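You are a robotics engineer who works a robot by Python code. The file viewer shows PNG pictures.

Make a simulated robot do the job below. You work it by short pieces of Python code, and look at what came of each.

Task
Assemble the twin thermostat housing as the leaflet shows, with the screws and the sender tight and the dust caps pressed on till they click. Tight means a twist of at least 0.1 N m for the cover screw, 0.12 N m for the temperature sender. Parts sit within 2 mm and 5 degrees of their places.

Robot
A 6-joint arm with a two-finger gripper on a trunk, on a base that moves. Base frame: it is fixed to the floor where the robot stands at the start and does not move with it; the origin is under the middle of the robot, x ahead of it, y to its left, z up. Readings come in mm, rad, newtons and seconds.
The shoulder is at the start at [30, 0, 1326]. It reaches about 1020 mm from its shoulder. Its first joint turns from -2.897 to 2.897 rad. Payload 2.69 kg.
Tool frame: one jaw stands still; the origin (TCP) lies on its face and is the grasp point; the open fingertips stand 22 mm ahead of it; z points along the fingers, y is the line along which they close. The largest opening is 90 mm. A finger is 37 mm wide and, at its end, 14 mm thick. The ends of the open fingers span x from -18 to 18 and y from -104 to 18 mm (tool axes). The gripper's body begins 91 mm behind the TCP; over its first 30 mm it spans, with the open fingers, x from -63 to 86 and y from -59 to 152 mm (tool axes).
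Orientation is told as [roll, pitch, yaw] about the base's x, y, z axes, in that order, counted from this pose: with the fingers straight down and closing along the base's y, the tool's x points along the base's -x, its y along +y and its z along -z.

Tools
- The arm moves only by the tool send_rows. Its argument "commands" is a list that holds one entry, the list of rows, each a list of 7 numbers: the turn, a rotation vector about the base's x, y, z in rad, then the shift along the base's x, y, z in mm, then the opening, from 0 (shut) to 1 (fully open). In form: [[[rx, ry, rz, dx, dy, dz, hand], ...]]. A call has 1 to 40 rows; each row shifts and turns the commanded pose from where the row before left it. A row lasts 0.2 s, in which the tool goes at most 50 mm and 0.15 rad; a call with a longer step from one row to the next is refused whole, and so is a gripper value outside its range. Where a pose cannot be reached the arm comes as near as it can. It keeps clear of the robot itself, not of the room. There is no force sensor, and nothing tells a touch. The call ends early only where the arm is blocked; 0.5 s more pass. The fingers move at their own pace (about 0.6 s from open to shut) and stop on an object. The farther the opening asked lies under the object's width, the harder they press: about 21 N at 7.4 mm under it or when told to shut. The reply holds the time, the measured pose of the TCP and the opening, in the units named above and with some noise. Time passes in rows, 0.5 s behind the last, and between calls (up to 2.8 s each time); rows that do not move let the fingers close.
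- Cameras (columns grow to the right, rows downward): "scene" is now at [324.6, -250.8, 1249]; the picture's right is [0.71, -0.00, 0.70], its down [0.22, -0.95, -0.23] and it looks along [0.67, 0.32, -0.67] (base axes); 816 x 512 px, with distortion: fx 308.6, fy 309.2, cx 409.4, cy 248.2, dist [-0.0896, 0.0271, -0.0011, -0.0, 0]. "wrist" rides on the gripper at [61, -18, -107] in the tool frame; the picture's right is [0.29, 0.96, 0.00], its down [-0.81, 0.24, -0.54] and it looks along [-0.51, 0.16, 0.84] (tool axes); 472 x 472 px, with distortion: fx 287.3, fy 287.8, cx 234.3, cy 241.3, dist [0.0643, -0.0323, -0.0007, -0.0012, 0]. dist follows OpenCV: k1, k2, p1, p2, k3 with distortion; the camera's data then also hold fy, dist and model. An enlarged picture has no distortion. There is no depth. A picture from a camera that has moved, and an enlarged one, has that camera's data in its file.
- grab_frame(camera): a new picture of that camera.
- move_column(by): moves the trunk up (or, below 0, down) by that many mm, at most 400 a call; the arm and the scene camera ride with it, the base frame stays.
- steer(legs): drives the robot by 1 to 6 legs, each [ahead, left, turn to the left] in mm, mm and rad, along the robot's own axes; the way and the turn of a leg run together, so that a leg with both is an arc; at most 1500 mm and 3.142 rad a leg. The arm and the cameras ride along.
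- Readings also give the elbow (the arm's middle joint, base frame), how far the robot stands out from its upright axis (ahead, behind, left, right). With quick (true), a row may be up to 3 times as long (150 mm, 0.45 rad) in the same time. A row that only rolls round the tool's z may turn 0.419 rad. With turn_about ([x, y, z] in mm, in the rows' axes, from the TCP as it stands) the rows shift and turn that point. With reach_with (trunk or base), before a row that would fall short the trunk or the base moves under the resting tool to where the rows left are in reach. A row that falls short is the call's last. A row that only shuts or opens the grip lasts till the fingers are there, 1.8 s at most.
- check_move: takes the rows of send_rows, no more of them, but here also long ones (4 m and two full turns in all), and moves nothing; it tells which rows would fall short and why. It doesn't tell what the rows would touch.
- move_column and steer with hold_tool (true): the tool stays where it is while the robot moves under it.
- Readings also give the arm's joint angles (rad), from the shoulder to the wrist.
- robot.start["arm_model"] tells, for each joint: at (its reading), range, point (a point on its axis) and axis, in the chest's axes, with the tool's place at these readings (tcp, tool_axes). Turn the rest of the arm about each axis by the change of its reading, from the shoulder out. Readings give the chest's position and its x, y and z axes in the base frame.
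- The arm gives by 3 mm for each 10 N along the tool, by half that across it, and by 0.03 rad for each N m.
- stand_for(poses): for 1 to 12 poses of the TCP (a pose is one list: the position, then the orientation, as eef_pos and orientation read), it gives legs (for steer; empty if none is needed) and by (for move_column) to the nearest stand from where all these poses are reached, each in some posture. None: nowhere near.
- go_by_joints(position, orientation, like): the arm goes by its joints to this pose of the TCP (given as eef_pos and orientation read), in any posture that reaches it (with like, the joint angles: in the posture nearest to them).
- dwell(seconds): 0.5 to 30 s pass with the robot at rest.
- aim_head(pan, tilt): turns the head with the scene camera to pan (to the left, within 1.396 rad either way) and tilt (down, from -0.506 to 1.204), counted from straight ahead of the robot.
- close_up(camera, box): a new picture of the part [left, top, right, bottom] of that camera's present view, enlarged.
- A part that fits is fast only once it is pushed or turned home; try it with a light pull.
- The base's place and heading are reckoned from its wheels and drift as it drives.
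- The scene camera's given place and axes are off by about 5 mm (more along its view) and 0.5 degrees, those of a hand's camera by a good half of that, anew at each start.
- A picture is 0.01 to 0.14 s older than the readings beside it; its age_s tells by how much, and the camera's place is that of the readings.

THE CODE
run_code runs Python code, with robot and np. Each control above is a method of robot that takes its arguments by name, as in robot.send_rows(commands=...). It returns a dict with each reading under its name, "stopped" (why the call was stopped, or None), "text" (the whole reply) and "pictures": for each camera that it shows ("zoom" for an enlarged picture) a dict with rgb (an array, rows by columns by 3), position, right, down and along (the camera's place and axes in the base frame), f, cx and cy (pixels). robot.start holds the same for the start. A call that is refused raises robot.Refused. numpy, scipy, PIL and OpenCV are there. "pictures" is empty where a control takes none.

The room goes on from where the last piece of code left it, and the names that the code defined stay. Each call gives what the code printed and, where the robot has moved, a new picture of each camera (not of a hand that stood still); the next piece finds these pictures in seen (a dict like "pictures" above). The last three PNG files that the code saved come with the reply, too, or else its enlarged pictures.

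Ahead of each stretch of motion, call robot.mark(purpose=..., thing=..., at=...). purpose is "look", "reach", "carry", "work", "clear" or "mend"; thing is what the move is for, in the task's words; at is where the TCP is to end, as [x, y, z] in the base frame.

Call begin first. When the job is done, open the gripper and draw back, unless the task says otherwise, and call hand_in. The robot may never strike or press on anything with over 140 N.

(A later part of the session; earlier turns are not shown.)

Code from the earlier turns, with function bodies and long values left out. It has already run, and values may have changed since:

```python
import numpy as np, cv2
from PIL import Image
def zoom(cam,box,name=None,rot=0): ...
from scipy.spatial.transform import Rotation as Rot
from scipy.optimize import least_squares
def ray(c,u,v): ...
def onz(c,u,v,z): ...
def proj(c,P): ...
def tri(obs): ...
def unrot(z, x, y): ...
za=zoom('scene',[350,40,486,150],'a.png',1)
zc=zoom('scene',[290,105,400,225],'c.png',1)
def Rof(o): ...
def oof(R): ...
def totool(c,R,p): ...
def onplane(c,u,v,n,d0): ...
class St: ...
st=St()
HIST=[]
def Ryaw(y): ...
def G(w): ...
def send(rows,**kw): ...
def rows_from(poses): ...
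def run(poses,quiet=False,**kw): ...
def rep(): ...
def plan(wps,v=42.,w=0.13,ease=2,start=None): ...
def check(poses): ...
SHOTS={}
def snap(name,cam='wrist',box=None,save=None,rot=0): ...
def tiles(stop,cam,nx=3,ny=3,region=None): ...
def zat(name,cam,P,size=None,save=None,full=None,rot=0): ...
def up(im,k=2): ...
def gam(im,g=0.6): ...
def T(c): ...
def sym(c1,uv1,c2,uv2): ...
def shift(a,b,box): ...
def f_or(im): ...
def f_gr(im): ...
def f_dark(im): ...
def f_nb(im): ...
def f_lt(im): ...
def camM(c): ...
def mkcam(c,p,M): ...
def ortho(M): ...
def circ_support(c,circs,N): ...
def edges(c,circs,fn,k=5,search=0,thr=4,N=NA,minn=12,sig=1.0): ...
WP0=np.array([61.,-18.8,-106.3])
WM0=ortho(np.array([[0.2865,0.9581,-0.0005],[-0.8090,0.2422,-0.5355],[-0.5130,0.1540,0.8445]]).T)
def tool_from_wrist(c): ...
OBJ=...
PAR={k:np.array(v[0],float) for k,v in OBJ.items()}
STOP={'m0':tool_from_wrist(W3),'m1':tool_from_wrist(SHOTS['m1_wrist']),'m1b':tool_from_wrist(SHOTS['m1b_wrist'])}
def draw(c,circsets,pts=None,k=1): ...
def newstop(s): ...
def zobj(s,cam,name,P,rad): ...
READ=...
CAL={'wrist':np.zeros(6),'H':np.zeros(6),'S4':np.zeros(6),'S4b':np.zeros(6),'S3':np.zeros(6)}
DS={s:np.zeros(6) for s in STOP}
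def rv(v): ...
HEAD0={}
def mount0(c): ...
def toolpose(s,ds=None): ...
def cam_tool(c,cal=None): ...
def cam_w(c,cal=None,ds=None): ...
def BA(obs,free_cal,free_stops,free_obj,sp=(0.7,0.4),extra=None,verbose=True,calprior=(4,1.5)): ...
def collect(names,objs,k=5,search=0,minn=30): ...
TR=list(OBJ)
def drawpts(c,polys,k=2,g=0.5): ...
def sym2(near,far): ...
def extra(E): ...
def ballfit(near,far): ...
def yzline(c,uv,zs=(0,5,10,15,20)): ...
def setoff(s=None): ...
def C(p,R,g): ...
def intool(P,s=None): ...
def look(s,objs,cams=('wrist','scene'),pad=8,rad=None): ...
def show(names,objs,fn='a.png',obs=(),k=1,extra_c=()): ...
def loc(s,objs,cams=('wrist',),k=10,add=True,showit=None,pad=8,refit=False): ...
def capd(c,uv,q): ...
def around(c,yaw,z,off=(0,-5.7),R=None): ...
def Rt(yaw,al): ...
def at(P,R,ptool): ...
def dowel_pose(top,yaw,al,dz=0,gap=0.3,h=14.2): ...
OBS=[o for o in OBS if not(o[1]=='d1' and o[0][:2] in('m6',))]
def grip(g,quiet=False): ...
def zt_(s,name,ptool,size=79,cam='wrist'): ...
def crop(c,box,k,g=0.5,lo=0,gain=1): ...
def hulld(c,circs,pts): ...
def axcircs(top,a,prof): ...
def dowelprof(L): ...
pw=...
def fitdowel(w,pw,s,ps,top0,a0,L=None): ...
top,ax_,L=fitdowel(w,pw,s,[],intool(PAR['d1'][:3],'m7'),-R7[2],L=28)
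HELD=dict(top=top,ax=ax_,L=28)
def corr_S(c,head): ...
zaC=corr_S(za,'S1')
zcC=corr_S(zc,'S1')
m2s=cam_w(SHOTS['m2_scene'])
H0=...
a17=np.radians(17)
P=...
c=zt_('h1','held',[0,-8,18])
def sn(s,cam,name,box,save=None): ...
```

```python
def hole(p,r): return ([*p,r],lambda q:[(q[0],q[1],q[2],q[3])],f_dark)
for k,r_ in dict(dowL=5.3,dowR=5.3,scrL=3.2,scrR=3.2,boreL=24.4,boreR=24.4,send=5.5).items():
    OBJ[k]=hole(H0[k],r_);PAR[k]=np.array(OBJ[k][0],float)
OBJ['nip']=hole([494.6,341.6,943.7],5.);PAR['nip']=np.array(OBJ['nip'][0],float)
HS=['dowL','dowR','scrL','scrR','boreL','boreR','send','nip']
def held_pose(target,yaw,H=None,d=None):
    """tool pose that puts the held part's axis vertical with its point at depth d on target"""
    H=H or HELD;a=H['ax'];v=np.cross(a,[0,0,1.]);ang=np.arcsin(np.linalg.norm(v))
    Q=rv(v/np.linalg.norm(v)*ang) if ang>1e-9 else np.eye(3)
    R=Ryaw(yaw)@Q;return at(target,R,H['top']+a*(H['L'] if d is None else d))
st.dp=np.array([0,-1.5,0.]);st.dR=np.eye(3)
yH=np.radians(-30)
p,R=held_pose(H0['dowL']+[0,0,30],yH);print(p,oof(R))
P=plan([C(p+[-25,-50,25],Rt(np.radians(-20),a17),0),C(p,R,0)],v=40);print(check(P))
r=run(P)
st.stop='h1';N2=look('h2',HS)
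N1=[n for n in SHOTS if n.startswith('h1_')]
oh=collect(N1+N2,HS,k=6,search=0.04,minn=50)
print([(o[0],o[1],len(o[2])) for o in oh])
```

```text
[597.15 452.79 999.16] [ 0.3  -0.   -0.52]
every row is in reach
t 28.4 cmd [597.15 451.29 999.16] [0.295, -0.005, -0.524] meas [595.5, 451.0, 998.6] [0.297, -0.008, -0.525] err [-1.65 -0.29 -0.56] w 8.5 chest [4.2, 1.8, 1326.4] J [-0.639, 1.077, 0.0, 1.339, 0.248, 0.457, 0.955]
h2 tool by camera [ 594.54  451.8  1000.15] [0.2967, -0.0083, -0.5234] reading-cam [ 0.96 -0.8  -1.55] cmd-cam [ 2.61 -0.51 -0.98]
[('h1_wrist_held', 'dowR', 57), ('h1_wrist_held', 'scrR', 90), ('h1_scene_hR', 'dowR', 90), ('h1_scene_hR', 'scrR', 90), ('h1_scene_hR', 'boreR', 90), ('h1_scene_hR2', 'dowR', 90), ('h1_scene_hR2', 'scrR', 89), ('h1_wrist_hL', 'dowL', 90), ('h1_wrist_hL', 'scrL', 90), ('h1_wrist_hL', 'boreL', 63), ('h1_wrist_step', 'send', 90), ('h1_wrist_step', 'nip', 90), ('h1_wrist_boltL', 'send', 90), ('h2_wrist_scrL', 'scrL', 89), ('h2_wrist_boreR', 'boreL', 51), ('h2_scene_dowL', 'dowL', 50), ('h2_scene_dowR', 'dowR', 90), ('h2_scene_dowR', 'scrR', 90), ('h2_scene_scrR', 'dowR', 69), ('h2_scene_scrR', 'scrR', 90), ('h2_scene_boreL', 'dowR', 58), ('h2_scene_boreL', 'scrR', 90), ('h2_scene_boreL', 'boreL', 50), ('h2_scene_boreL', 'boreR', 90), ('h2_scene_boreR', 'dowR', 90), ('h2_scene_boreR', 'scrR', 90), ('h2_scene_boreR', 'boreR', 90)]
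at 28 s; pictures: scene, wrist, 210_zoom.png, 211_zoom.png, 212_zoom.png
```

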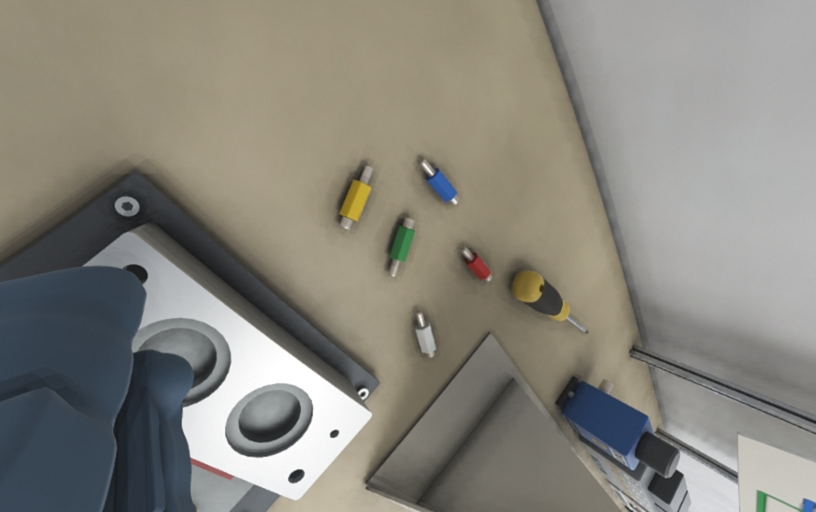

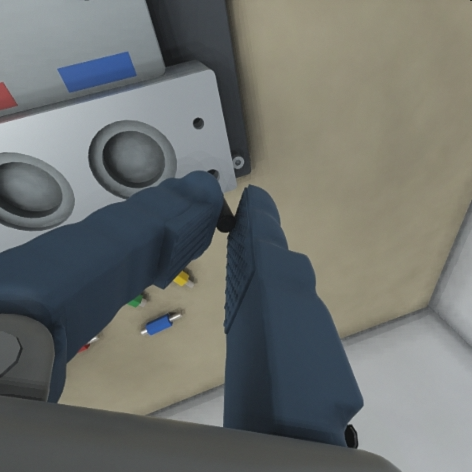

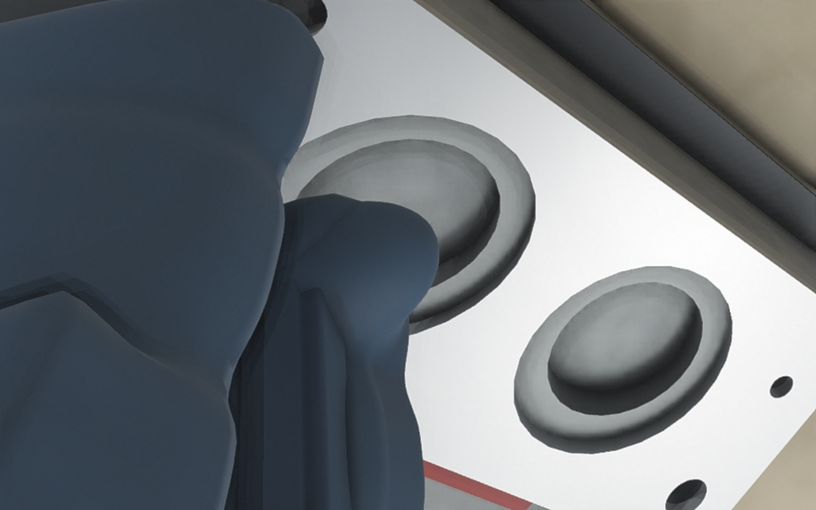

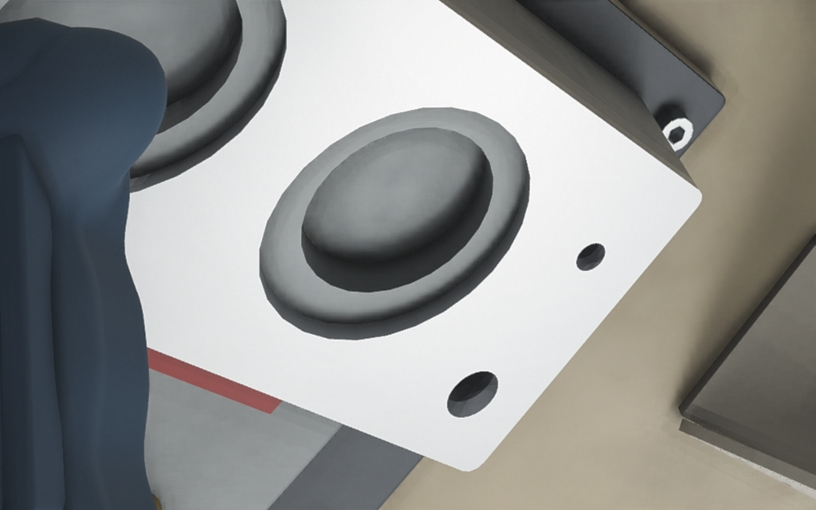

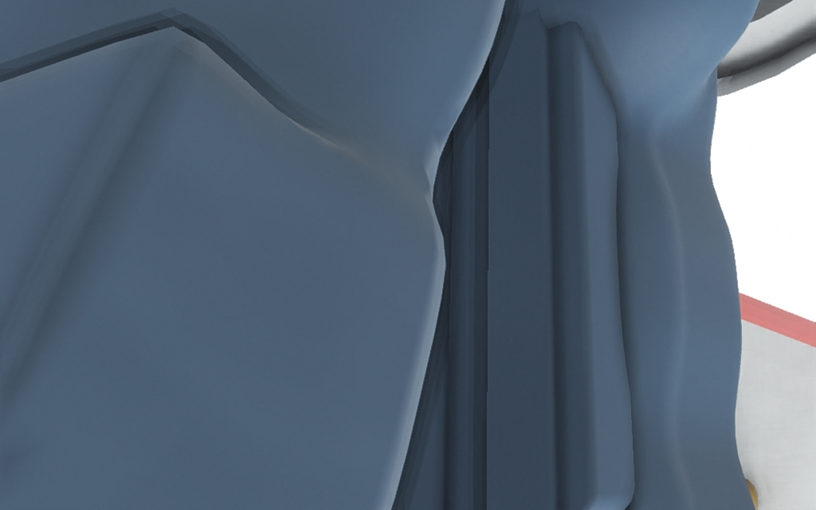

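```python
TOPF=['dowL','dowR','scrL','scrR','boreL','boreR']
def extra2(E):
    b=cam_tool(SHOTS['m1_f2'],E['c']);s=cam_tool(SHOTS['m1b_f'],E['c']);o=E['o']
    z=np.array([o[k][2] for k in TOPF])
    m=(o['boreL'][:2]+o['boreR'][:2])/2
    return np.r_[(proj(b,[17.6,1.2,22])[0]-[415/2,90/2])/1,(proj(s,[-17.6,1.2,22])[0]-[328,90])/1,(z-z.mean())/0.1,
        ((o['dowL'][:2]+o['dowR'][:2])/2-m)/0.1,((o['scrL'][:2]+o['scrR'][:2])/2-m)/0.1,(o['dowL'][3]-o['dowR'][3])/0.03,(o['scrL'][3]-o['scrR'][3])/0.03,(o['boreL'][3]-o['boreR'][3])/0.03]
# keep the tool-frame gauge fixed from now on
GA=np.r_[proj(cam_tool(SHOTS['m1_f2']),[17.6,1.2,22])[0],proj(cam_tool(SHOTS['m1b_f']),[-17.6,1.2,22])[0]];print(GA)
rs=BA(oh,[],['h1','h2'],HS,sp=(1.0,0.4),extra=extra2,verbose=False)
oh=collect(N1+N2,HS,k=5,minn=25)
rs=BA(oh,[],['h1','h2'],HS,sp=(1.0,0.4),extra=extra2,verbose=False)
oh=[o for o,x in zip(oh,rs) if x[3]<1.5]
print([(a,b,c,round(d,1)) for a,b,c,d in rs])
ALL=OBS+oh
rs=BA(ALL,list(CAL),list(STOP),TR+HS,sp=(1.0,0.3),extra=extra2,calprior=(6,1.5))
print([(a,b,c,round(d,1)) for a,b,c,d in rs if d>0.5])
show(['h2_wrist_dowL','h2_scene_dowL'],HS,obs=oh)
```

```text
[207.79  45.74 329.52  90.79]
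[('h1_wrist_held', 'dowR', 39, 3.1), ('h1_wrist_held', 'scrR', 32, 2.3), ('h1_scene_hR', 'dowR', 90, 0.3), ('h1_scene_hR', 'scrR', 90, 0.2), ('h1_scene_hR', 'boreR', 90, 0.7), ('h1_scene_hR2', 'dowR', 90, 0.3), ('h1_scene_hR2', 'scrR', 90, 0.5), ('h1_wrist_hL', 'dowL', 90, 0.2), ('h1_wrist_hL', 'scrL', 90, 0.1), ('h1_wrist_hL', 'boreL', 65, 0.3), ('h1_wrist_step', 'scrL', 34, 0.1), ('h1_wrist_step', 'boreL', 37, 0.4), ('h1_wrist_step', 'send', 90, 0.1), ('h1_wrist_step', 'nip', 90, 0.0), ('h1_wrist_boltL', 'send', 90, 0.2), ('h2_wrist_dowL', 'dowL', 46, 0.2), ('h2_wrist_scrL', 'scrL', 88, 0.2), ('h2_wrist_boreL', 'boreL', 70, 0.3), ('h2_wrist_boreL', 'boreR', 32, 1.9), ('h2_wrist_boreR', 'boreL', 57, 0.2), ('h2_wrist_boreR', 'boreR', 54, 1.9), ('h2_scene_dowL', 'dowL', 50, 6.2), ('h2_scene_dowR', 'dowR', 90, 0.1), ('h2_scene_dowR', 'scrR', 90, 0.1), ('h2_scene_dowR', 'boreR', 35, 0.3), ('h2_scene_scrR', 'dowR', 69, 0.1), ('h2_scene_scrR', 'scrR', 90, 0.1), ('h2_scene_scrR', 'boreR', 27, 0.3), ('h2_scene_boreL', 'dowR', 55, 0.2), ('h2_scene_boreL', 'scrR', 90, 0.3), ('h2_scene_boreL', 'boreL', 50, 2.1), ('h2_scene_boreL', 'boreR', 90, 0.3), ('h2_scene_boreR', 'dowR', 90, 0.3), ('h2_scene_boreR', 'scrR', 90, 0.1), ('h2_scene_boreR', 'boreR', 90, 0.3)]
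c wrist [ 4.62 -2.56 -5.79 -0.27 -0.42 -1.9 ] +- [0.31 0.26 0.6  0.28 0.28 0.47]
c H [-0.54 -1.93  2.34  0.48  0.56 -0.3 ] +- [0.36 0.36 0.51 0.34 0.41 0.51]
c S4 [-1.84 -2.52  0.68  0.48 -0.19 -0.4 ] +- [0.81 0.94 1.26 0.5  0.53 0.53]
c S4b [ 0.59 -2.7   2.    0.17 -0.22 -0.27] +- [1.07 0.99 0.92 0.91 0.83 0.62]
c S3 [-2.73 -2.41  1.61  0.28 -0.09 -0.59] +- [0.98 1.94 1.77 1.15 0.7  0.59]
c S1 [0. 0. 0. 0. 0. 0.] +- [6.  6.  6.  1.5 1.5 1.5]
s m0 [-0.14  0.57 -0.47  0.09  0.13  0.04] +- [0.74 0.71 0.76 0.26 0.25 0.21]
s m1 [-0.3   0.23  0.84 -0.01 -0.04  0.15] +- [0.38 0.4  0.42 0.26 0.26 0.18]
s m1b [-0.28  0.21  0.84  0.03 -0.09  0.07] +- [0.37 0.4  0.42 0.26 0.25 0.19]
s m2 [ 0.64  0.15 -0.36  0.05 -0.05 -0.25] +- [0.36 0.36 0.37 0.28 0.26 0.2 ]
s m3 [-0.56 -0.11 -0.5   0.    0.02  0.12] +- [0.35 0.34 0.37 0.29 0.26 0.2 ]
s m4 [-0.45 -0.71 -0.02  0.02 -0.06 -0.09] +- [0.35 0.34 0.39 0.29 0.26 0.21]
s m5 [ 0.57  0.05  0.15  0.04  0.   -0.  ] +- [0.35 0.34 0.39 0.29 0.27 0.21]
s m6 [ 1.27  0.73 -0.65  0.03  0.04 -0.01] +- [0.35 0.36 0.4  0.29 0.28 0.23]
s m7 [-0.71 -0.64 -0.18 -0.01  0.04  0.04] +- [0.35 0.36 0.4  0.29 0.28 0.23]
s m8 [ 0.43 -0.46 -0.38 -0.01  0.04  0.03] +- [0.35 0.35 0.37 0.29 0.27 0.21]
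s h1 [-0.82  0.08  0.42  0.01  0.04  0.18] +- [0.75 0.81 0.73 0.27 0.28 0.25]
s h2 [ 0.64 -0.35 -0.4  -0.12 -0.   -0.11] +- [0.75 0.81 0.73 0.27 0.28 0.25]
o ringA [ 474.3  -334.35  898.07   23.72    6.05] +- [0.34 0.36 0.47 0.08 0.24]
o ringB [ 575.34 -327.26  898.     23.73    6.03] +- [0.46 0.42 0.56 0.1  0.25]
o red [ 582.72 -422.75  907.27   18.88   15.12] +- [0.54 0.51 0.62 0.08 0.21]
o yel [ 653.09 -436.07  907.33   10.88   15.19] +- [0.76 0.62 0.74 0.08 0.24]
o d1 [ 520.25 -313.66  906.1     5.02   14.88] +- [0.37 0.37 0.5  0.05 0.3 ]
o d2 [ 521.84 -348.65  906.15    5.06   14.81] +- [0.36 0.37 0.49 0.03 0.19]
o dowL [599.   455.06 930.11   5.1 ] +- [0.88 0.85 1.03 0.04]
o dowR [551.25 311.33 930.1    5.09] +- [0.74 0.78 1.03 0.03]
o scrL [565.21 455.72 930.12   3.23] +- [0.82 0.83 1.02 0.03]
o scrR [584.97 310.63 930.08   3.22] +- [0.74 0.78 1.03 0.02]
o boreL [576.24 413.76 930.08  23.89] +- [0.83 0.77 1.02 0.11]
o boreR [573.91 352.58 930.12  23.88] +- [0.73 0.73 1.02 0.11]
o send [498.32 422.43 916.2    6.15] +- [2.05 6.78 7.14 0.2 ]
o nip [496.59 343.61 945.69   5.36] +- [2.51 5.54 8.01 0.23]
[('m0W3_c', 'd1', 34, 1.2), ('m2_scene_ringA', 'd1', 42, 4.1), ('m2_scene_d2', 'd1', 37, 7.3), ('m5_wrist_d1', 'd2', 21, 0.6), ('m5_wrist_ringB', 'd2', 32, 0.8), ('m6_wrist_ringB', 'ringB', 27, 0.6), ('m7_wrist_ringB', 'ringB', 27, 0.5)]
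at 28 s; pictures: a.png
```

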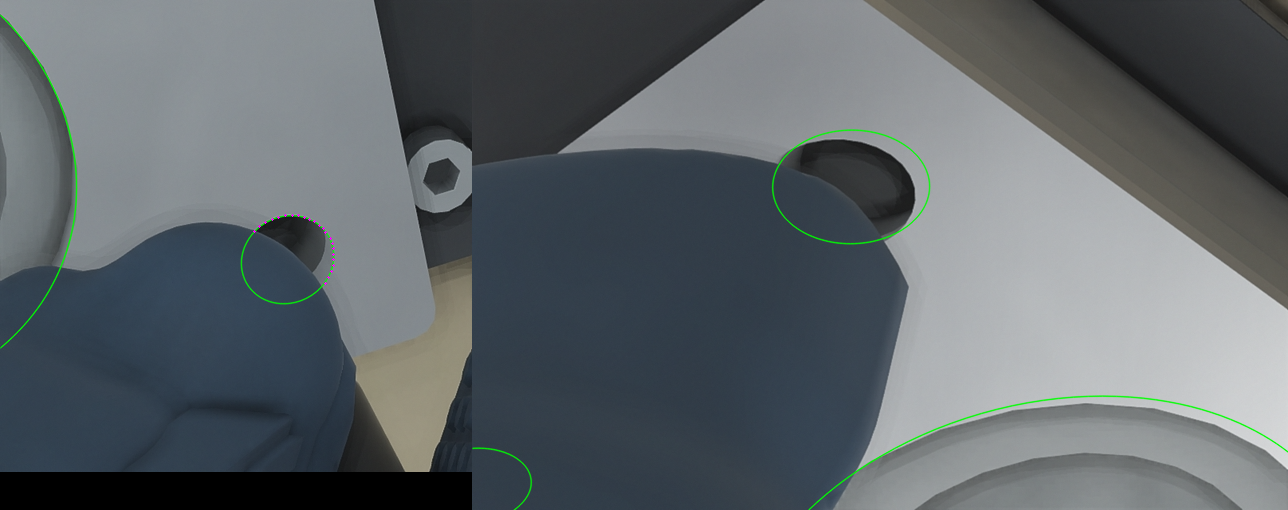

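```python
FIXS=np.array([(-50,284),(0,272),(60,260),(100,256),(132,262),(153,285),(156,302),(146,338),(141,348),(134,420),(121,470),(110,560),(-50,560)],np.float32)
FIXW=np.array([(243,181),(256,181),(272,192),(283,215),(290,248),(312,253),(320,292),(345,340),(366,400),(362,480),(220,480),(221,330),(224,238),(233,208)],np.float32)
def jaw_spheres(w):
    H=np.array([-48.2,-81.1]);ang=np.arcsin((48.2-(w+1.2))/97.8)-np.radians(10.25)
    c,s=np.cos(ang),np.sin(ang);out=[]
    for y,z,r in[(-41,9.7,10.5),(-35,12,5.5),(-43,-2,12),(-45,-14,13),(-47,-26,14),(-50,-40,16),(-52,-55,18),(-50,-70,20)]:
        v=np.array([y,z])-H;q=H+[c*v[0]+s*v[1],-s*v[0]+c*v[1]]
        for x in(-13,-6,0,6,13): out.append((x,q[0],q[1],r))
    return np.array(out)
def finger_mask(c,pts):
    t=cam_tool(c);M=camM(t);D=np.c_[(pts[:,0]-c['cx'])/c['f'],(pts[:,1]-c['cy'])/c['f'],np.ones(len(pts))]
    full=SHOTS['m2_'+c['cam']];fc=dict(full,position=np.zeros(3),right=np.array([1.,0,0]),down=np.array([0,1.,0]),along=np.array([0,0,1.]))
    uv=proj(fc,D);poly=FIXW if c['cam']=='wrist' else FIXS
    m=np.array([cv2.pointPolygonTest(poly,(float(a),float(b)),False)>=0 for a,b in uv])
    d=D@M.T;d/=np.linalg.norm(d,axis=1)[:,None]
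    for sp in jaw_spheres(c['w']):
        v=sp[:3]-t['position'];m|=np.linalg.norm(v-d*(d@v)[:,None],axis=1)<sp[3]
    return m
def collect(names,objs,k=5,search=0,minn=30,extra_mask=None):
    out=[]
    for n in names:
        c=SHOTS[n]
        if 'dist' in c or 'stop' not in c: continue
        cw=cam_w(c)
        for o in objs:
            e=edges(cw,OBJ[o][1](PAR[o]),OBJ[o][2],k=k,search=int(c['f']*search),minn=minn)
            if e is None: continue
            if 'w' in c and (c['cam']=='wrist' or c.get('head')=='H'):
                m=~finger_mask(c,e[0]);e=(e[0][m],e[1][m])
            if len(e[0])>=minn: out.append((n,o,*e))
    return out
NT=[n for n in SHOTS if n[0]=='m' and 'held' not in n];NH=[n for n in SHOTS if n[0]=='h' and 'held' not in n]
def allobs(k):
    o=collect(NT,TR,k=k,minn=18)+collect(NH,HS,k=k,minn=18)
    return [x for x in o if not(x[1]=='d1' and x[0][:2] in('m4','m5','m6','m7','m8')) and not (x[0][:8] in('m4_scene','m3_scene','m8_scene') and x[1] in('d1','d2'))]
for k in(14,6):
    ALL=allobs(k)
    rs=BA(ALL,['wrist','H','S4','S4b','S3'],list(STOP),TR+HS,sp=(1.0,0.3),extra=extra2,calprior=(6,1.5),verbose=k==6)
print([(a,b,c,round(d,1)) for a,b,c,d in rs if d>0.5])
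show(['m2_scene_d1','h2_scene_dowL'],HS+TR,obs=ALL)
```

```text
c wrist [ 4.76 -2.68 -6.09 -0.33 -0.48 -1.97] +- [0.3  0.25 0.56 0.28 0.29 0.47]
c H [-0.59 -1.79  2.16  0.55  0.48 -0.18] +- [0.34 0.34 0.49 0.33 0.39 0.49]
c S4 [-1.8  -2.27  0.33  0.51 -0.22 -0.43] +- [0.81 0.93 1.25 0.5  0.54 0.53]
c S4b [ 0.54 -2.49  1.73  0.24 -0.2  -0.31] +- [1.07 0.99 0.91 0.91 0.83 0.62]
c S3 [-2.63 -2.35  1.49  0.29 -0.2  -0.66] +- [0.98 1.92 1.82 1.14 0.7  0.6 ]
s m0 [-0.31  0.42 -0.45  0.06  0.13  0.02] +- [0.72 0.71 0.76 0.26 0.25 0.21]
s m1 [-0.29  0.17  0.83 -0.01 -0.04  0.15] +- [0.38 0.4  0.43 0.27 0.27 0.2 ]
s m1b [-0.27  0.12  0.91  0.02 -0.03  0.15] +- [0.37 0.39 0.4  0.26 0.25 0.19]
s m2 [ 0.66  0.18 -0.39  0.06 -0.03 -0.23] +- [0.36 0.36 0.36 0.28 0.26 0.2 ]
s m3 [-0.53 -0.06 -0.59  0.    0.05  0.12] +- [0.35 0.34 0.37 0.29 0.26 0.21]
s m4 [-0.44 -0.68 -0.13  0.04 -0.05 -0.08] +- [0.35 0.34 0.38 0.28 0.26 0.21]
s m5 [0.63 0.11 0.17 0.   0.01 0.01] +- [0.35 0.34 0.41 0.3  0.29 0.25]
s m6 [ 1.27  0.78 -0.63  0.02 -0.01 -0.06] +- [0.35 0.36 0.42 0.3  0.28 0.26]
s m7 [-0.69 -0.6  -0.15 -0.01  0.01 -0.01] +- [0.35 0.36 0.41 0.3  0.28 0.26]
s m8 [ 0.44 -0.42 -0.31 -0.    0.02  0.03] +- [0.35 0.35 0.4  0.29 0.28 0.22]
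s h1 [-0.7   0.39  0.35  0.02  0.06  0.26] +- [0.75 0.77 0.73 0.27 0.29 0.24]
s h2 [ 0.52 -0.68 -0.38 -0.1  -0.   -0.18] +- [0.75 0.77 0.73 0.27 0.28 0.24]
o ringA [ 474.3  -334.37  898.18   23.74    6.12] +- [0.34 0.35 0.45 0.08 0.23]
o ringB [ 575.41 -327.26  898.14   23.74    6.08] +- [0.45 0.41 0.53 0.09 0.26]
o red [ 582.81 -422.84  907.43   18.9    15.14] +- [0.54 0.5  0.6  0.08 0.22]
o yel [ 653.2  -436.15  907.54   10.88   15.22] +- [0.79 0.62 0.72 0.08 0.24]
o d1 [ 520.29 -313.65  906.16    5.04   14.84] +- [0.36 0.37 0.48 0.05 0.29]
o d2 [ 521.9  -348.67  906.17    5.08   14.75] +- [0.36 0.36 0.46 0.03 0.2 ]
o dowL [598.43 454.62 931.03   5.08] +- [0.79 0.78 0.83 0.04]
o dowR [551.45 311.62 931.01   5.08] +- [0.73 0.75 0.82 0.03]
o scrL [564.75 455.28 931.03   3.22] +- [0.76 0.76 0.82 0.03]
o scrR [585.05 310.91 931.01   3.21] +- [0.73 0.75 0.82 0.02]
o boreL [575.71 413.48 930.99  23.79] +- [0.74 0.73 0.81 0.08]
o boreR [574.07 352.69 931.02  23.78] +- [0.72 0.72 0.82 0.08]
o send [498.26 422.68 916.42   6.15] +- [2.05 6.78 7.13 0.2 ]
o nip [496.88 344.56 944.85   5.39] +- [0.73 0.77 0.78 0.05]
[('m1b_scene_00', 'ringA', 54, 0.6), ('m0W3_c', 'd1', 41, 1.5), ('m2_scene_ringA', 'ringA', 34, 2.2), ('m2_scene_ringA', 'ringB', 31, 3.2), ('m2_scene_ringA', 'd1', 46, 4.1), ('m2_scene_ringA', 'd2', 22, 3.2), ('m2_scene_ringB', 'ringB', 18, 3.3), ('m2_scene_d2', 'd1', 18, 3.8), ('m5_wrist_ringB', 'd2', 22, 0.7), ('m8_wrist_ringB', 'ringB', 37, 0.5), ('h1_scene_nip', 'nip', 41, 1.7), ('h2_wrist_boreR', 'boreR', 19, 2.9), ('h2_scene_boreL', 'boreL', 42, 2.8), ('h2_scene_boreR', 'boreL', 18, 3.6)]
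at 28 s; pictures: a.png
```

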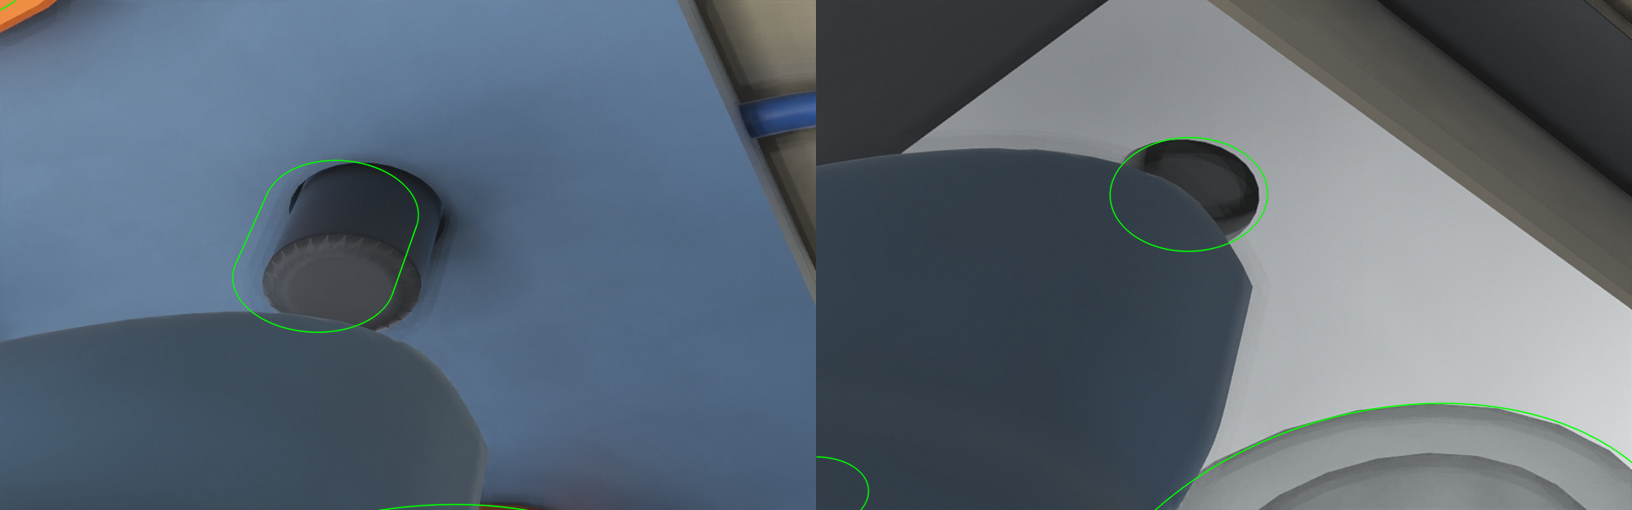

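```python
for s_ in ['m1b','m2','m3','m4','m5','m6','m7','m8','h1','h2']:
    c=SHOTS[s_+'_scene'];p,R=STOP[s_]
    print(s_,R.T@(c['position']-p),Rot.from_matrix(R.T@ortho(camM(c))@HEAD0['H'][1].T).as_rotvec()*1000)
print([h[3]['head pan, tilt'] for h in HIST])
for n in['m2_scene_d1','m2_scene_ringB','m1b_f','m1b_scene_01','h2_scene_dowL','m2_wrist_d1','m2_wrist_ringA']:
    c=SHOTS[n];print(n,c['f'],c['cx'],c['cy'],c['position'],c['rgb'].shape)
```

```text
m1b [-48.6   62.62 -83.76] [0. 0. 0.]
m2 [-49.58  61.02 -82.46] [0.92 1.24 2.64]
m3 [-49.16  62.1  -82.38] [-0.33  2.62 -0.82]
m4 [-48.76  62.21 -82.42] [1.69 2.79 1.28]
m5 [-49.54  61.86 -82.79] [2.06 2.68 0.52]
m6 [-50.47  61.48 -82.07] [0.39 2.38 1.41]
m7 [-48.33  62.53 -82.1 ] [0.9  3.24 1.62]
m8 [-49.01  61.97 -82.38] [1.26 1.9  1.19]
h1 [-47.64  61.53 -83.51] [ 1.36  1.59 -0.53]
h2 [-49.62  62.32 -82.22] [1.36 0.89 2.62]
[[-0.6, 0.099], [-0.55, 0.55], [-0.55, 0.55], [-0.55, 0.55], [-0.55, 0.55], [-0.55, 0.55], [-0.55, 0.55], [-0.55, 0.55], [-0.55, 0.55], [-0.55, 0.55]]
m2_scene_d1 1444.1 1721.1 246.7 [ 451.9 -265.4 1059.5] (510, 816, 3)
m2_scene_ringB 759.7 1055.7 27.1 [ 451.9 -265.4 1059.5] (510, 816, 3)
m1b_f 535.3 798.7 14.4 [ 454.6 -286.1 1109.6] (510, 816, 3)
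m1b_scene_01 859.6 970.7 230.1 [ 454.6 -286.1 1109.6] (510, 816, 3)
h2_scene_dowL 1454.6 1747.6 58.2 [ 654.6  458.2 1097.4] (510, 816, 3)
m2_wrist_d1 1729.0 356.3 686.0 [ 532.4 -375.6 1082.8] (472, 472, 3)
m2_wrist_ringA 1160.5 11.7 576.5 [ 532.4 -375.6 1082.8] (472, 472, 3)
at 28 s; pictures: none, as the robot has not moved
```

```python
def extra2(E):
    b=cam_tool(SHOTS['m1_f2'],E['c']);s=cam_tool(SHOTS['m1b_f'],E['c']);o=E['o']
    z=np.array([o[k][2] for k in TOPF])
    m=(o['boreL'][:2]+o['boreR'][:2])/2
    return np.r_[(proj(b,[17.6,1.2,22])[0]-[415/2,90/2])/2,(proj(s,[-17.6,1.2,22])[0]-[328,90])/6,(z-z.mean())/0.1,
        ((o['dowL'][:2]+o['dowR'][:2])/2-m)/0.1,((o['scrL'][:2]+o['scrR'][:2])/2-m)/0.1,(o['dowL'][3]-o['dowR'][3])/0.03,(o['scrL'][3]-o['scrR'][3])/0.03,(o['boreL'][3]-o['boreR'][3])/0.03]
ALL=[o for o,x in zip(ALL,rs) if x[3]<0.8]
add=collect(['m2_scene_d1','m2_scene_d2'],['d1'],k=5,search=0.03,minn=18)+collect(['m2_scene_ringA','m2_scene_ringB'],['ringA','ringB'],k=5,search=0.03,minn=18)+collect(['h2_scene_dowL'],['dowL'],k=12,minn=10)+collect(['h2_scene_boreL'],['boreL'],k=8,minn=10)
print([(o[0],o[1],len(o[2])) for o in add])
rs=BA(ALL+add*3,['wrist','H','S4','S4b','S3'],list(STOP),TR+HS,sp=(1.0,0.3),extra=extra2,calprior=(6,1.5),verbose=False)
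print([(a,b,c,round(d,1)) for a,b,c,d in rs if d>0.5]);print(CAL['wrist'],CAL['H'])
show(['m2_scene_d1','m2_scene_ringA'],HS+TR,obs=add)
show(['h2_scene_dowL','h2_scene_boreL'],HS,'b.png',obs=add)
```

```text
[('m2_scene_d1', 'd1', 73), ('m2_scene_d2', 'd1', 77), ('m2_scene_ringA', 'ringA', 41), ('m2_scene_ringA', 'ringB', 30), ('m2_scene_ringB', 'ringB', 33), ('h2_scene_dowL', 'dowL', 31), ('h2_scene_boreL', 'boreL', 42)]
[('m1b_scene_01', 'ringA', 38, 0.6), ('m1b_scene_01', 'd1', 71, 0.7), ('m1b_scene_01', 'd2', 84, 0.6), ('m1b_wrist_01', 'red', 32, 2.3), ('m1b_wrist_01', 'yel', 20, 1.5), ('m1b_wrist_11', 'd2', 90, 2.2), ('m1b_wrist_21', 'ringA', 63, 4.0), ('m1b_wrist_21', 'd1', 90, 2.2), ('m5_wrist_ringB', 'd2', 22, 0.6), ('h1_scene_hR2', 'boreR', 21, 0.6), ('m2_scene_ringA', 'ringA', 41, 3.6), ('h2_scene_dowL', 'dowL', 31, 13.0), ('h2_scene_boreL', 'boreL', 42, 7.0), ('m2_scene_ringA', 'ringA', 41, 3.6), ('h2_scene_dowL', 'dowL', 31, 13.0), ('h2_scene_boreL', 'boreL', 42, 7.0), ('m2_scene_ringA', 'ringA', 41, 3.6), ('h2_scene_dowL', 'dowL', 31, 13.0), ('h2_scene_boreL', 'boreL', 42, 7.0)]
[ 4.07 -2.93 -5.16 -0.81 -0.09 -1.97] [ 1.29 -0.55  3.01  0.84 -0.71 -0.03]
at 28 s; pictures: a.png, b.png
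```

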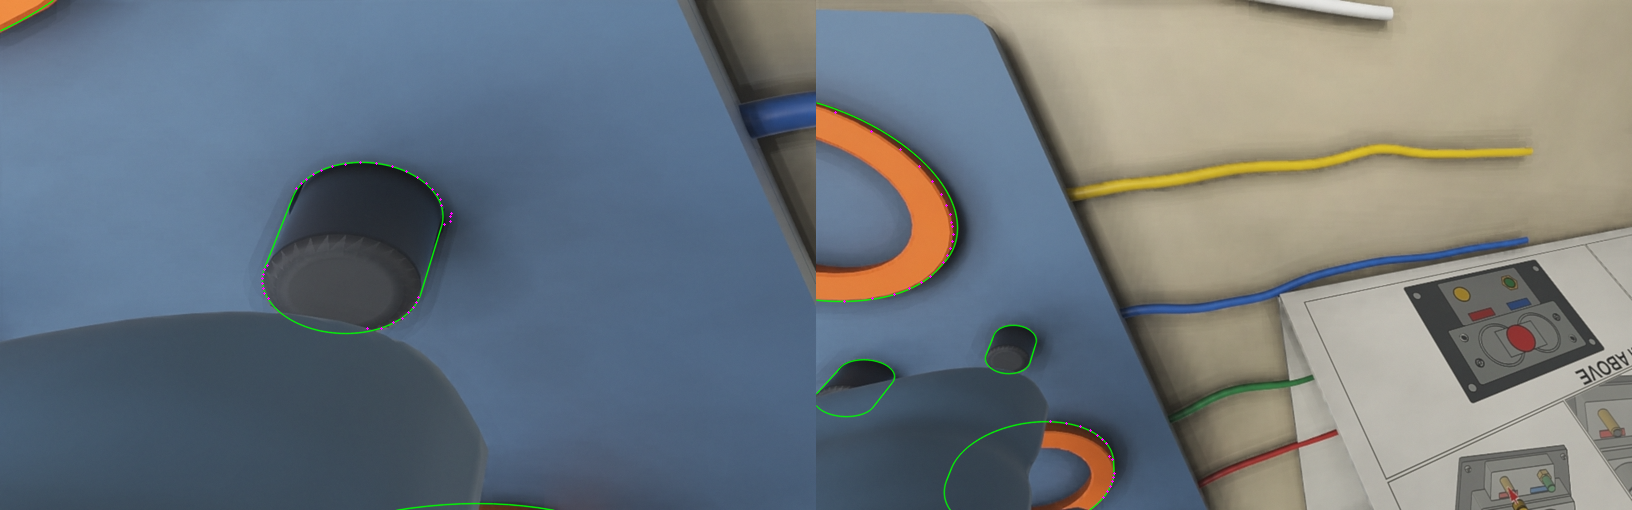

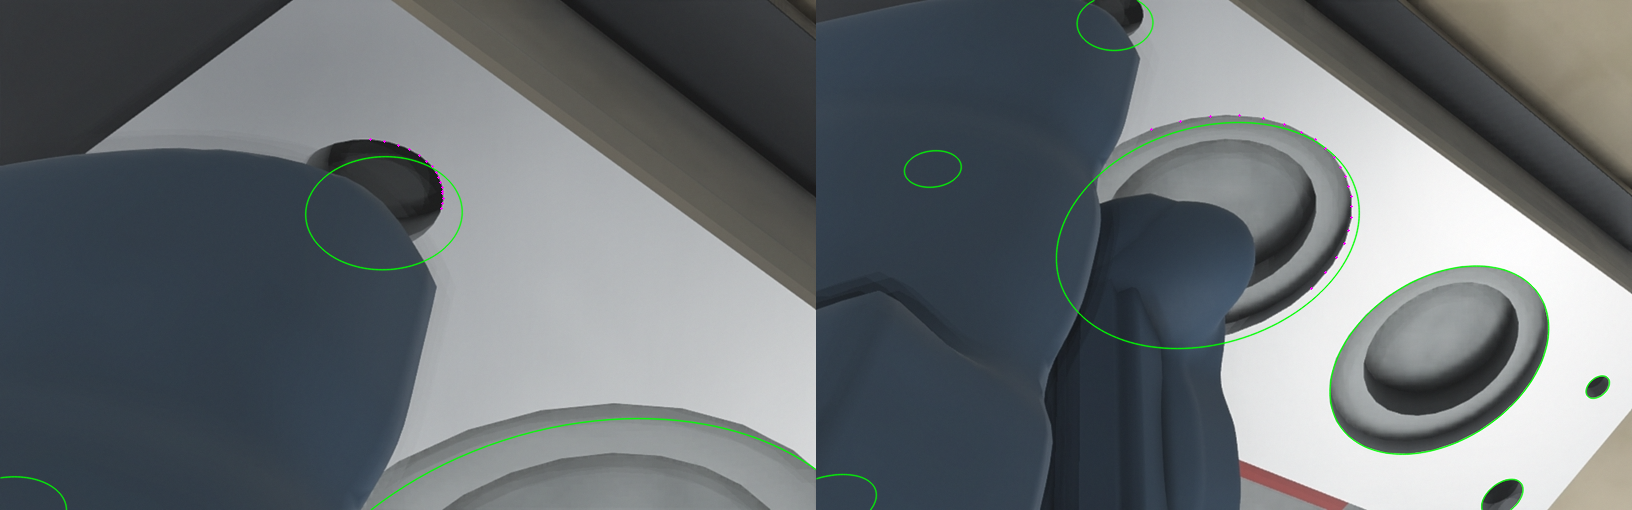

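```python
CAL['Hw']=np.zeros(6)
def cam_w(c,cal=None,ds=None):
    cal=cal or CAL;key,mp,mM=mount0(c);d=cal[key];p,R=toolpose(c['stop'],ds)
    pos=p+R@(mp+d[:3]);M=R@rv(d[3:]/200)@mM
    if key!='wrist': e=cal['Hw'];pos=pos+e[:3];M=rv(e[3:]/200)@M
    return mkcam(c,pos,M)
def cam_tool(c,cal=None):
    if c['cam']=='wrist':
        d=(cal or CAL)['wrist'];return mkcam(c,WP0+d[:3],rv(d[3:]/200)@WM0)
    w=cam_w(c,cal);p,R=toolpose(c['stop']);return mkcam(c,R.T@(w['position']-p),R.T@camM(w))
def BA(obs,free_cal,free_stops,free_obj,sp=(0.7,0.3),extra=None,verbose=True,calprior=None,iters=12,sc0=20):
    keys=[('c',k) for k in free_cal]+[('s',k) for k in free_stops]+[('o',k) for k in free_obj]
    D={'c':CAL,'s':DS,'o':PAR};idx={};x0=[];n=0
    for t,k in keys: idx[t,k]=slice(n,n+len(D[t][k]));n+=len(D[t][k]);x0.append(D[t][k])
    x=np.concatenate(x0).astype(float)
    E={t:dict(D[t]) for t in D}
    for (t,k),s in idx.items(): E[t][k]=x[s]
    def res1(o):
        c=cam_w(SHOTS[o[0]],E['c'],E['s']);h,_=circ_support(c,OBJ[o[1]][1](E['o'][o[1]]),o[3]);return (h-(o[2]*o[3]).sum(1))
    def pri():
        r=[]
        for k in free_cal:
            a,b=(6,2.) if k in('wrist','Hw') else CP_
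            r+=list(E['c'][k][:3]/a)+list(E['c'][k][3:]/b)
        for k in free_stops: r+=list(E['s'][k][:3]/sp[0])+list(E['s'][k][3:]/sp[1])
        for k in free_obj: r+=list((E['o'][k]-np.array(OBJ[k][0]))/(OBJ[k][3] if len(OBJ[k])>3 else 15))
        if extra: r+=list(extra(E))
        return np.array(r)
    for it in range(iters):
        A=np.zeros((n,n));b=np.zeros(n);sc=max(1,sc0*0.6**it)
        for o in obs:
            r0=res1(o);c=SHOTS[o[0]];ks=[('c',mount0(c)[0]),('s',c['stop']),('o',o[1])]+([('c','Hw')] if c['cam']=='scene' else [])
            ii=np.concatenate([np.arange(n)[idx[k]] for k in ks if k in idx]+[np.zeros(0,int)]);J=np.zeros((len(r0),len(ii)))
            for j,i in enumerate(ii):
                x[i]+=1e-3;J[:,j]=(res1(o)-r0)/1e-3;x[i]-=1e-3
            w=1/(1+(r0/sc)**2)**2/9.
            A[np.ix_(ii,ii)]+=J.T@(J*w[:,None]);b[ii]+=J.T@(w*r0)
        r0=pri();J=np.zeros((len(r0),n))
        for i in range(n): x[i]+=1e-3;J[:,i]=(pri()-r0)/1e-3;x[i]-=1e-3
        A+=J.T@J;b+=J.T@r0;x-=np.linalg.solve(A,b)
    sd=np.sqrt(np.diag(np.linalg.inv(A)))
    out=[(o[0],o[1],len(o[2]),float(np.median(np.abs(res1(o))))) for o in obs]
    for t,k in keys:
        D[t][k]=E[t][k].copy()
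        if verbose: print(t,k,D[t][k],'+-',sd[idx[t,k]])
    return out
CP_=(3,1.)
add=[o for o in add if not(o[0]=='m2_scene_ringA' and o[1]=='ringA')]
FC=['wrist','H','Hw','S4','S4b','S3']
rs=BA(ALL+add,FC,list(STOP),TR+HS,sp=(0.7,0.3),extra=extra2,verbose=False,sc0=60,iters=14)
ALL=allobs(5)
rs=BA(ALL,FC,list(STOP),TR+HS,sp=(0.7,0.3),extra=extra2,sc0=4,iters=8)
print([(a,b,c,round(d,1)) for a,b,c,d in rs if d>0.5])
```

```text
c wrist [ 4.12 -2.61 -5.07 -0.33 -0.25 -2.58] +- [0.41 0.3  0.85 0.27 0.27 0.52]
c H [0.3  0.39 0.25 0.45 0.04 0.1 ] +- [0.41 0.39 1.04 0.32 0.38 0.49]
c Hw [ 1.56 -1.42 -3.04 -0.09 -0.01  1.03] +- [0.31 0.26 0.89 0.3  0.27 0.66]
c S4 [-0.07 -0.9  -1.08  0.4  -0.17 -0.05] +- [0.78 0.83 1.33 0.5  0.48 0.5 ]
c S4b [ 1.   -0.47 -0.23  0.13 -0.14  0.04] +- [0.89 0.79 1.16 0.72 0.67 0.55]
c S3 [-1.18 -0.86  0.08  0.17 -0.18 -0.24] +- [0.91 1.4  1.65 0.81 0.58 0.55]
s m0 [ 0.24  0.05 -0.38  0.05  0.13  0.02] +- [0.55 0.57 0.57 0.25 0.24 0.21]
s m1 [-0.21  0.28  0.74  0.03 -0.07  0.15] +- [0.31 0.32 0.34 0.26 0.26 0.19]
s m1b [-0.15  0.25  0.81  0.02 -0.03  0.15] +- [0.3  0.31 0.31 0.25 0.24 0.18]
s m2 [ 0.51  0.35 -0.41  0.07 -0.09 -0.26] +- [0.27 0.28 0.27 0.27 0.25 0.18]
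s m3 [-0.67  0.03 -0.4   0.    0.07  0.13] +- [0.26 0.27 0.28 0.29 0.26 0.2 ]
s m4 [-0.58 -0.57  0.06  0.04 -0.05 -0.09] +- [0.26 0.27 0.29 0.28 0.25 0.19]
s m5 [ 0.34  0.14  0.32 -0.    0.01  0.02] +- [0.28 0.26 0.33 0.3  0.29 0.25]
s m6 [ 1.13  0.67 -0.51  0.03 -0.04 -0.07] +- [0.27 0.28 0.33 0.3  0.28 0.26]
s m7 [-0.82 -0.69 -0.05 -0.01  0.02 -0.02] +- [0.27 0.28 0.33 0.29 0.28 0.26]
s m8 [ 0.31 -0.52 -0.32 -0.03  0.01  0.01] +- [0.28 0.28 0.32 0.29 0.28 0.22]
s h1 [-0.29 -0.03  0.29 -0.    0.03  0.21] +- [0.59 0.58 0.53 0.26 0.28 0.24]
s h2 [ 0.23 -0.03 -0.28 -0.    0.02 -0.17] +- [0.59 0.58 0.53 0.27 0.28 0.24]
o ringA [ 474.19 -334.14  897.8    23.65    6.08] +- [0.29 0.39 0.74 0.07 0.22]
o ringB [ 574.92 -326.74  897.7    23.66    6.03] +- [0.39 0.5  0.79 0.08 0.23]
o red [ 582.67 -421.97  906.88   18.83   15.09] +- [0.5  0.58 0.83 0.07 0.22]
o yel [ 652.94 -435.05  906.93   10.84   15.19] +- [0.72 0.72 0.92 0.08 0.24]
o d1 [ 519.95 -313.36  905.69    5.05   14.64] +- [0.31 0.43 0.76 0.04 0.23]
o d2 [ 521.66 -348.24  905.76    5.07   14.66] +- [0.32 0.43 0.75 0.03 0.19]
o dowL [599.13 455.65 929.46   5.1 ] +- [0.67 0.63 0.86 0.03]
o dowR [552.87 311.34 929.44   5.1 ] +- [0.64 0.62 0.86 0.02]
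o scrL [565.34 456.21 929.45   3.24] +- [0.65 0.63 0.86 0.02]
o scrR [586.65 310.72 929.46   3.22] +- [0.64 0.63 0.86 0.02]
o boreL [576.5  414.28 929.41  23.91] +- [0.63 0.59 0.86 0.08]
o boreR [575.47 352.68 929.43  23.91] +- [0.62 0.59 0.86 0.08]
o send [498.47 422.2  916.02   6.13] +- [ 2.9  10.16 10.68  0.3 ]
o nip [496.87 343.21 945.94   5.34] +- [0.64 0.64 0.87 0.06]
[('m0W3_c', 'd1', 30, 1.3), ('m3_scene_d1', 'ringA', 18, 0.5), ('m5_wrist_ringB', 'd2', 24, 0.6), ('h1_scene_nip', 'nip', 27, 1.6)]
at 28 s; pictures: none, as the robot has not moved
```

```python
OBS=[o for o,x in zip(ALL,rs) if x[3]<0.8]
TRAY=891.65
for s_ in('m4','m5'): print(s_,'tip z',toolpose(s_)[0][2]-TRAY)
a,b,c,s=[cam_tool(SHOTS[n]) for n in('m1_f1','m1_f2','m1_f3','m1b_f')]
tw,ts=cam_tool(SHOTS['m2_tipW']),cam_tool(SHOTS['m2_tipS'])
print('fix tip',sym2([(b,(415/2,90/2))],[(s,(328,90))]))
def lip(cw,pw,cs,ps):
    o1,d1=ray(cw,*pw);o2,d2=ray(cs,*ps);t=np.linalg.solve(np.c_[d1[1:],-d2[1:]],(o2-o1)[1:]);return (o1+d1*t[0])[1:]
print('lip w20.2',lip(tw,np.array((365,420))/2,ts,(420,355)),'w29.6',lip(a,np.array((545,400))/2,s,(340,263)))
w8=cam_tool(SHOTS['m8_wrist_held']);print('lip w8.5',lip(w8,np.array((450,520))/2,cam_tool(SHOTS['m8_scene_held']),(560,322)))
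c=zt_('h2','held',[0,-8,18]);w=cam_tool(c)
p7,R7=toolpose('m7');top0=intool(PAR['d1'][:3],'m7');print(top0,-R7[2])
top,ax_,L=fitdowel(w8,pw,None,[],top0,-R7[2],L=28) if False else (None,None,None)
def fitheld(c,prof,top0,a0,pts=None,sd_top=(1,1,.7),sd_a=(.03,.2),fn=f_dark,k=4,side=True):
    w=cam_tool(c);q=np.r_[top0,a0[0]/a0[2],a0[1]/a0[2]];q0=q.copy()
    def f(q): return np.r_[hulld(w,axcircs(q[:3],[q[3],q[4],1],prof),pts)/0.7,(q[:3]-q0[:3])/sd_top,(q[3:]-q0[3:])/sd_a]
    o=least_squares(f,q,x_scale=[1,1,1,.03,.03],loss='soft_l1');q=o.x;a=np.array([q[3],q[4],1]);a/=np.linalg.norm(a)
    print('top',q[:3],'axis',np.round(a,4).tolist(),'res',o.fun,'sd',np.sqrt(np.diag(np.linalg.inv(o.jac.T@o.jac))).round(3).tolist())
    return q[:3],a
top,ax_=fitheld(SHOTS['m8_wrist_held'],dowelprof(28),top0,-R7[2],pw)
Image.fromarray(gam(draw(w,[axcircs(top,ax_,dowelprof(28))],k=2),0.6)).save('a.png')
```

```text
m4 tip z 24.211923032055665
m5 tip z 24.210795271480492
fix tip ('half,y,z,x0', array([17.25,  1.37, 22.94, -0.04]), array([-0.,  0., -0.,  0.]))
lip w20.2 [-21.23  14.08] w29.6 [-30.75  15.64]
lip w8.5 [-9.08  8.41]
[ 0.56 -4.19  8.65] [-0.   -0.35  0.93]
top [ 0.14 -4.5   8.62] axis [0.0011, -0.2917, 0.9565] res [ 0.24  0.2  -0.51 -1.07 -0.13  0.47 -0.7  -0.07  0.31  0.81 -0.42 -0.31 -0.04  0.08  0.37] sd [0.325, 0.128, 0.538, 0.027, 0.025]
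at 28 s; pictures: a.png
```

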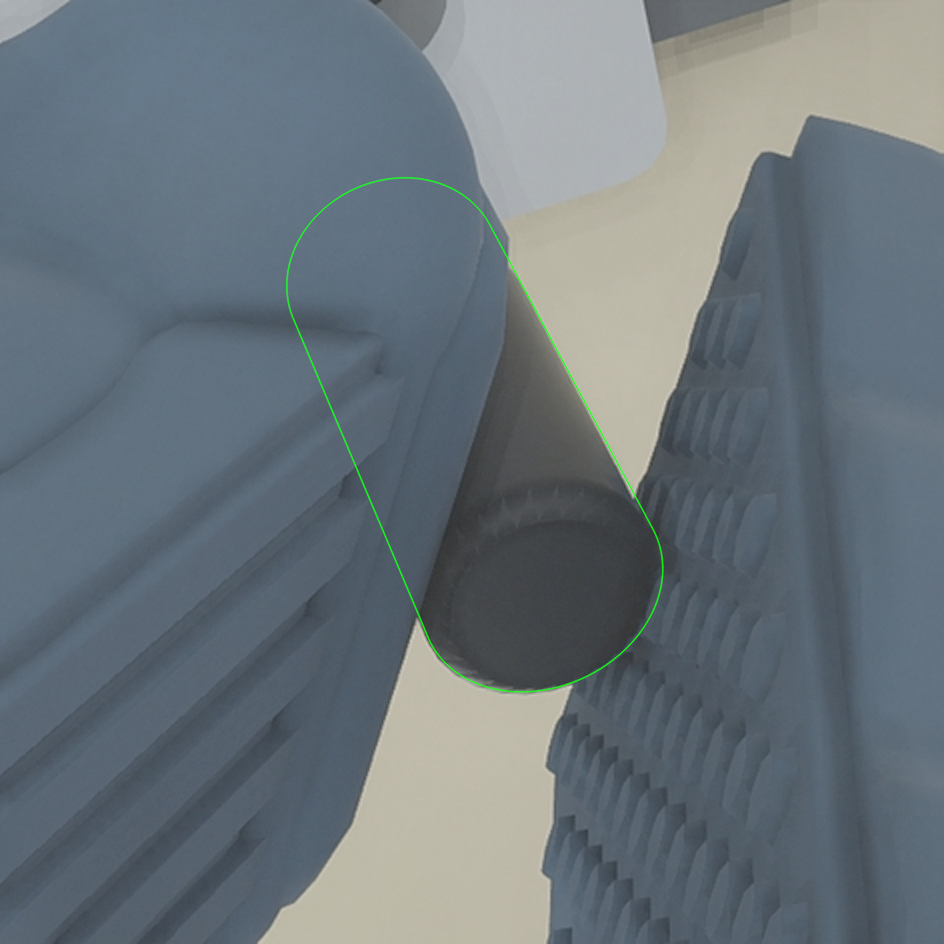

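```python
ZT=24.2;YF=0.2
HELD=dict(top=top,ax=np.array([0.001,-0.288,0.9576]),L=26)
st.stop='h2';setoff()
p,R=held_pose(PAR['dowL'][:3]+[0,0,3.5],yH)
r=run(plan([C(p,R,0)],v=14))
def heldrep(target,H=None):
    H=H or HELD;p,R=toolpose(st.stop);b=p+R@(H['top']+H['ax']*H['L'])
    print('part end - target',b-np.array(target),'axis',np.round(R@H['ax'],3).tolist());return b-np.array(target)
def loc(s,objs,cams=('wrist','scene'),k=14,add=True,showit=None,pad=8,lookat=None):
    N=look(s,lookat or objs,cams,pad);DS[s]=np.zeros(6)
    o=collect(N,objs,k=5,search=0.015,minn=20);BA(o,[],[s],[],verbose=False,sp=(1,0.3))
    o=collect(N,objs,k=4,minn=15)
    rs=BA(o,[],[s],[],verbose=False,sc0=3,iters=5,sp=(1,0.3))
    if add: OBS.extend([x for x,y in zip(o,rs) if y[3]<0.8])
    print([(a.split('_',1)[1],b,c,round(d,1)) for a,b,c,d in rs],'DS',DS[s]);setoff()
    if showit: show([f'{s}_{x}' for x in showit],objs,obs=o)
    return o
o=loc('h3',TOPF,lookat=['scrL','boreL','boreR','scrR','dowR'])
heldrep(PAR['dowL'][:3])
c=zt_('h3','held',[0,-8,18]);Image.fromarray(gam(draw(cam_tool(c),[axcircs(HELD['top'],HELD['ax'],dowelprof(26))],k=2),0.6)).save('a.png')
```

```text
true [594.77 451.77 999.87] [0.2966, -0.0082, -0.5243] cmd-true [ 2.38 -0.48 -0.7 ] [ 0.75  3.54 -0.05]
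t 29.6 cmd [602.53 456.69 967.81] [0.291, 0.002, -0.524] meas [602.2, 458.2, 967.5] [0.293, 0.001, -0.526] err [-0.33  1.51 -0.31] w 8.5 chest [4.3, 2.0, 1326.3] J [-0.637, 1.155, 0.0, 1.264, 0.265, 0.463, 0.939]
h3 tool by camera [604.35 455.83 969.4 ] [0.2947, -0.001, -0.5241] reading-cam [-2.15  2.37 -1.9 ] cmd-cam [-1.81  0.85 -1.59]
[('wrist_scrL', 'scrL', 30, 1.4), ('wrist_boreL', 'scrL', 29, 0.5), ('wrist_boreL', 'boreL', 29, 0.3), ('scene_boreL', 'scrR', 90, 0.3), ('scene_boreL', 'boreL', 29, 0.3), ('scene_boreL', 'boreR', 54, 0.2), ('scene_boreR', 'scrR', 90, 0.3), ('scene_boreR', 'boreL', 29, 0.3), ('scene_boreR', 'boreR', 55, 0.2), ('scene_scrR', 'scrR', 90, 0.2), ('scene_scrR', 'boreR', 43, 0.4)] DS [-2.51  1.68 -0.    0.17  0.07  0.03]
true [601.84 457.51 969.4 ] [0.2953, -0.0003, -0.5239] cmd-true [ 0.7  -0.82 -1.59] [-2.32  4.45  0.14]
part end - target [1.71 0.45 4.38] axis [0.001, 0.003, -1.0]
at 30 s; pictures: scene, wrist, a.png
```

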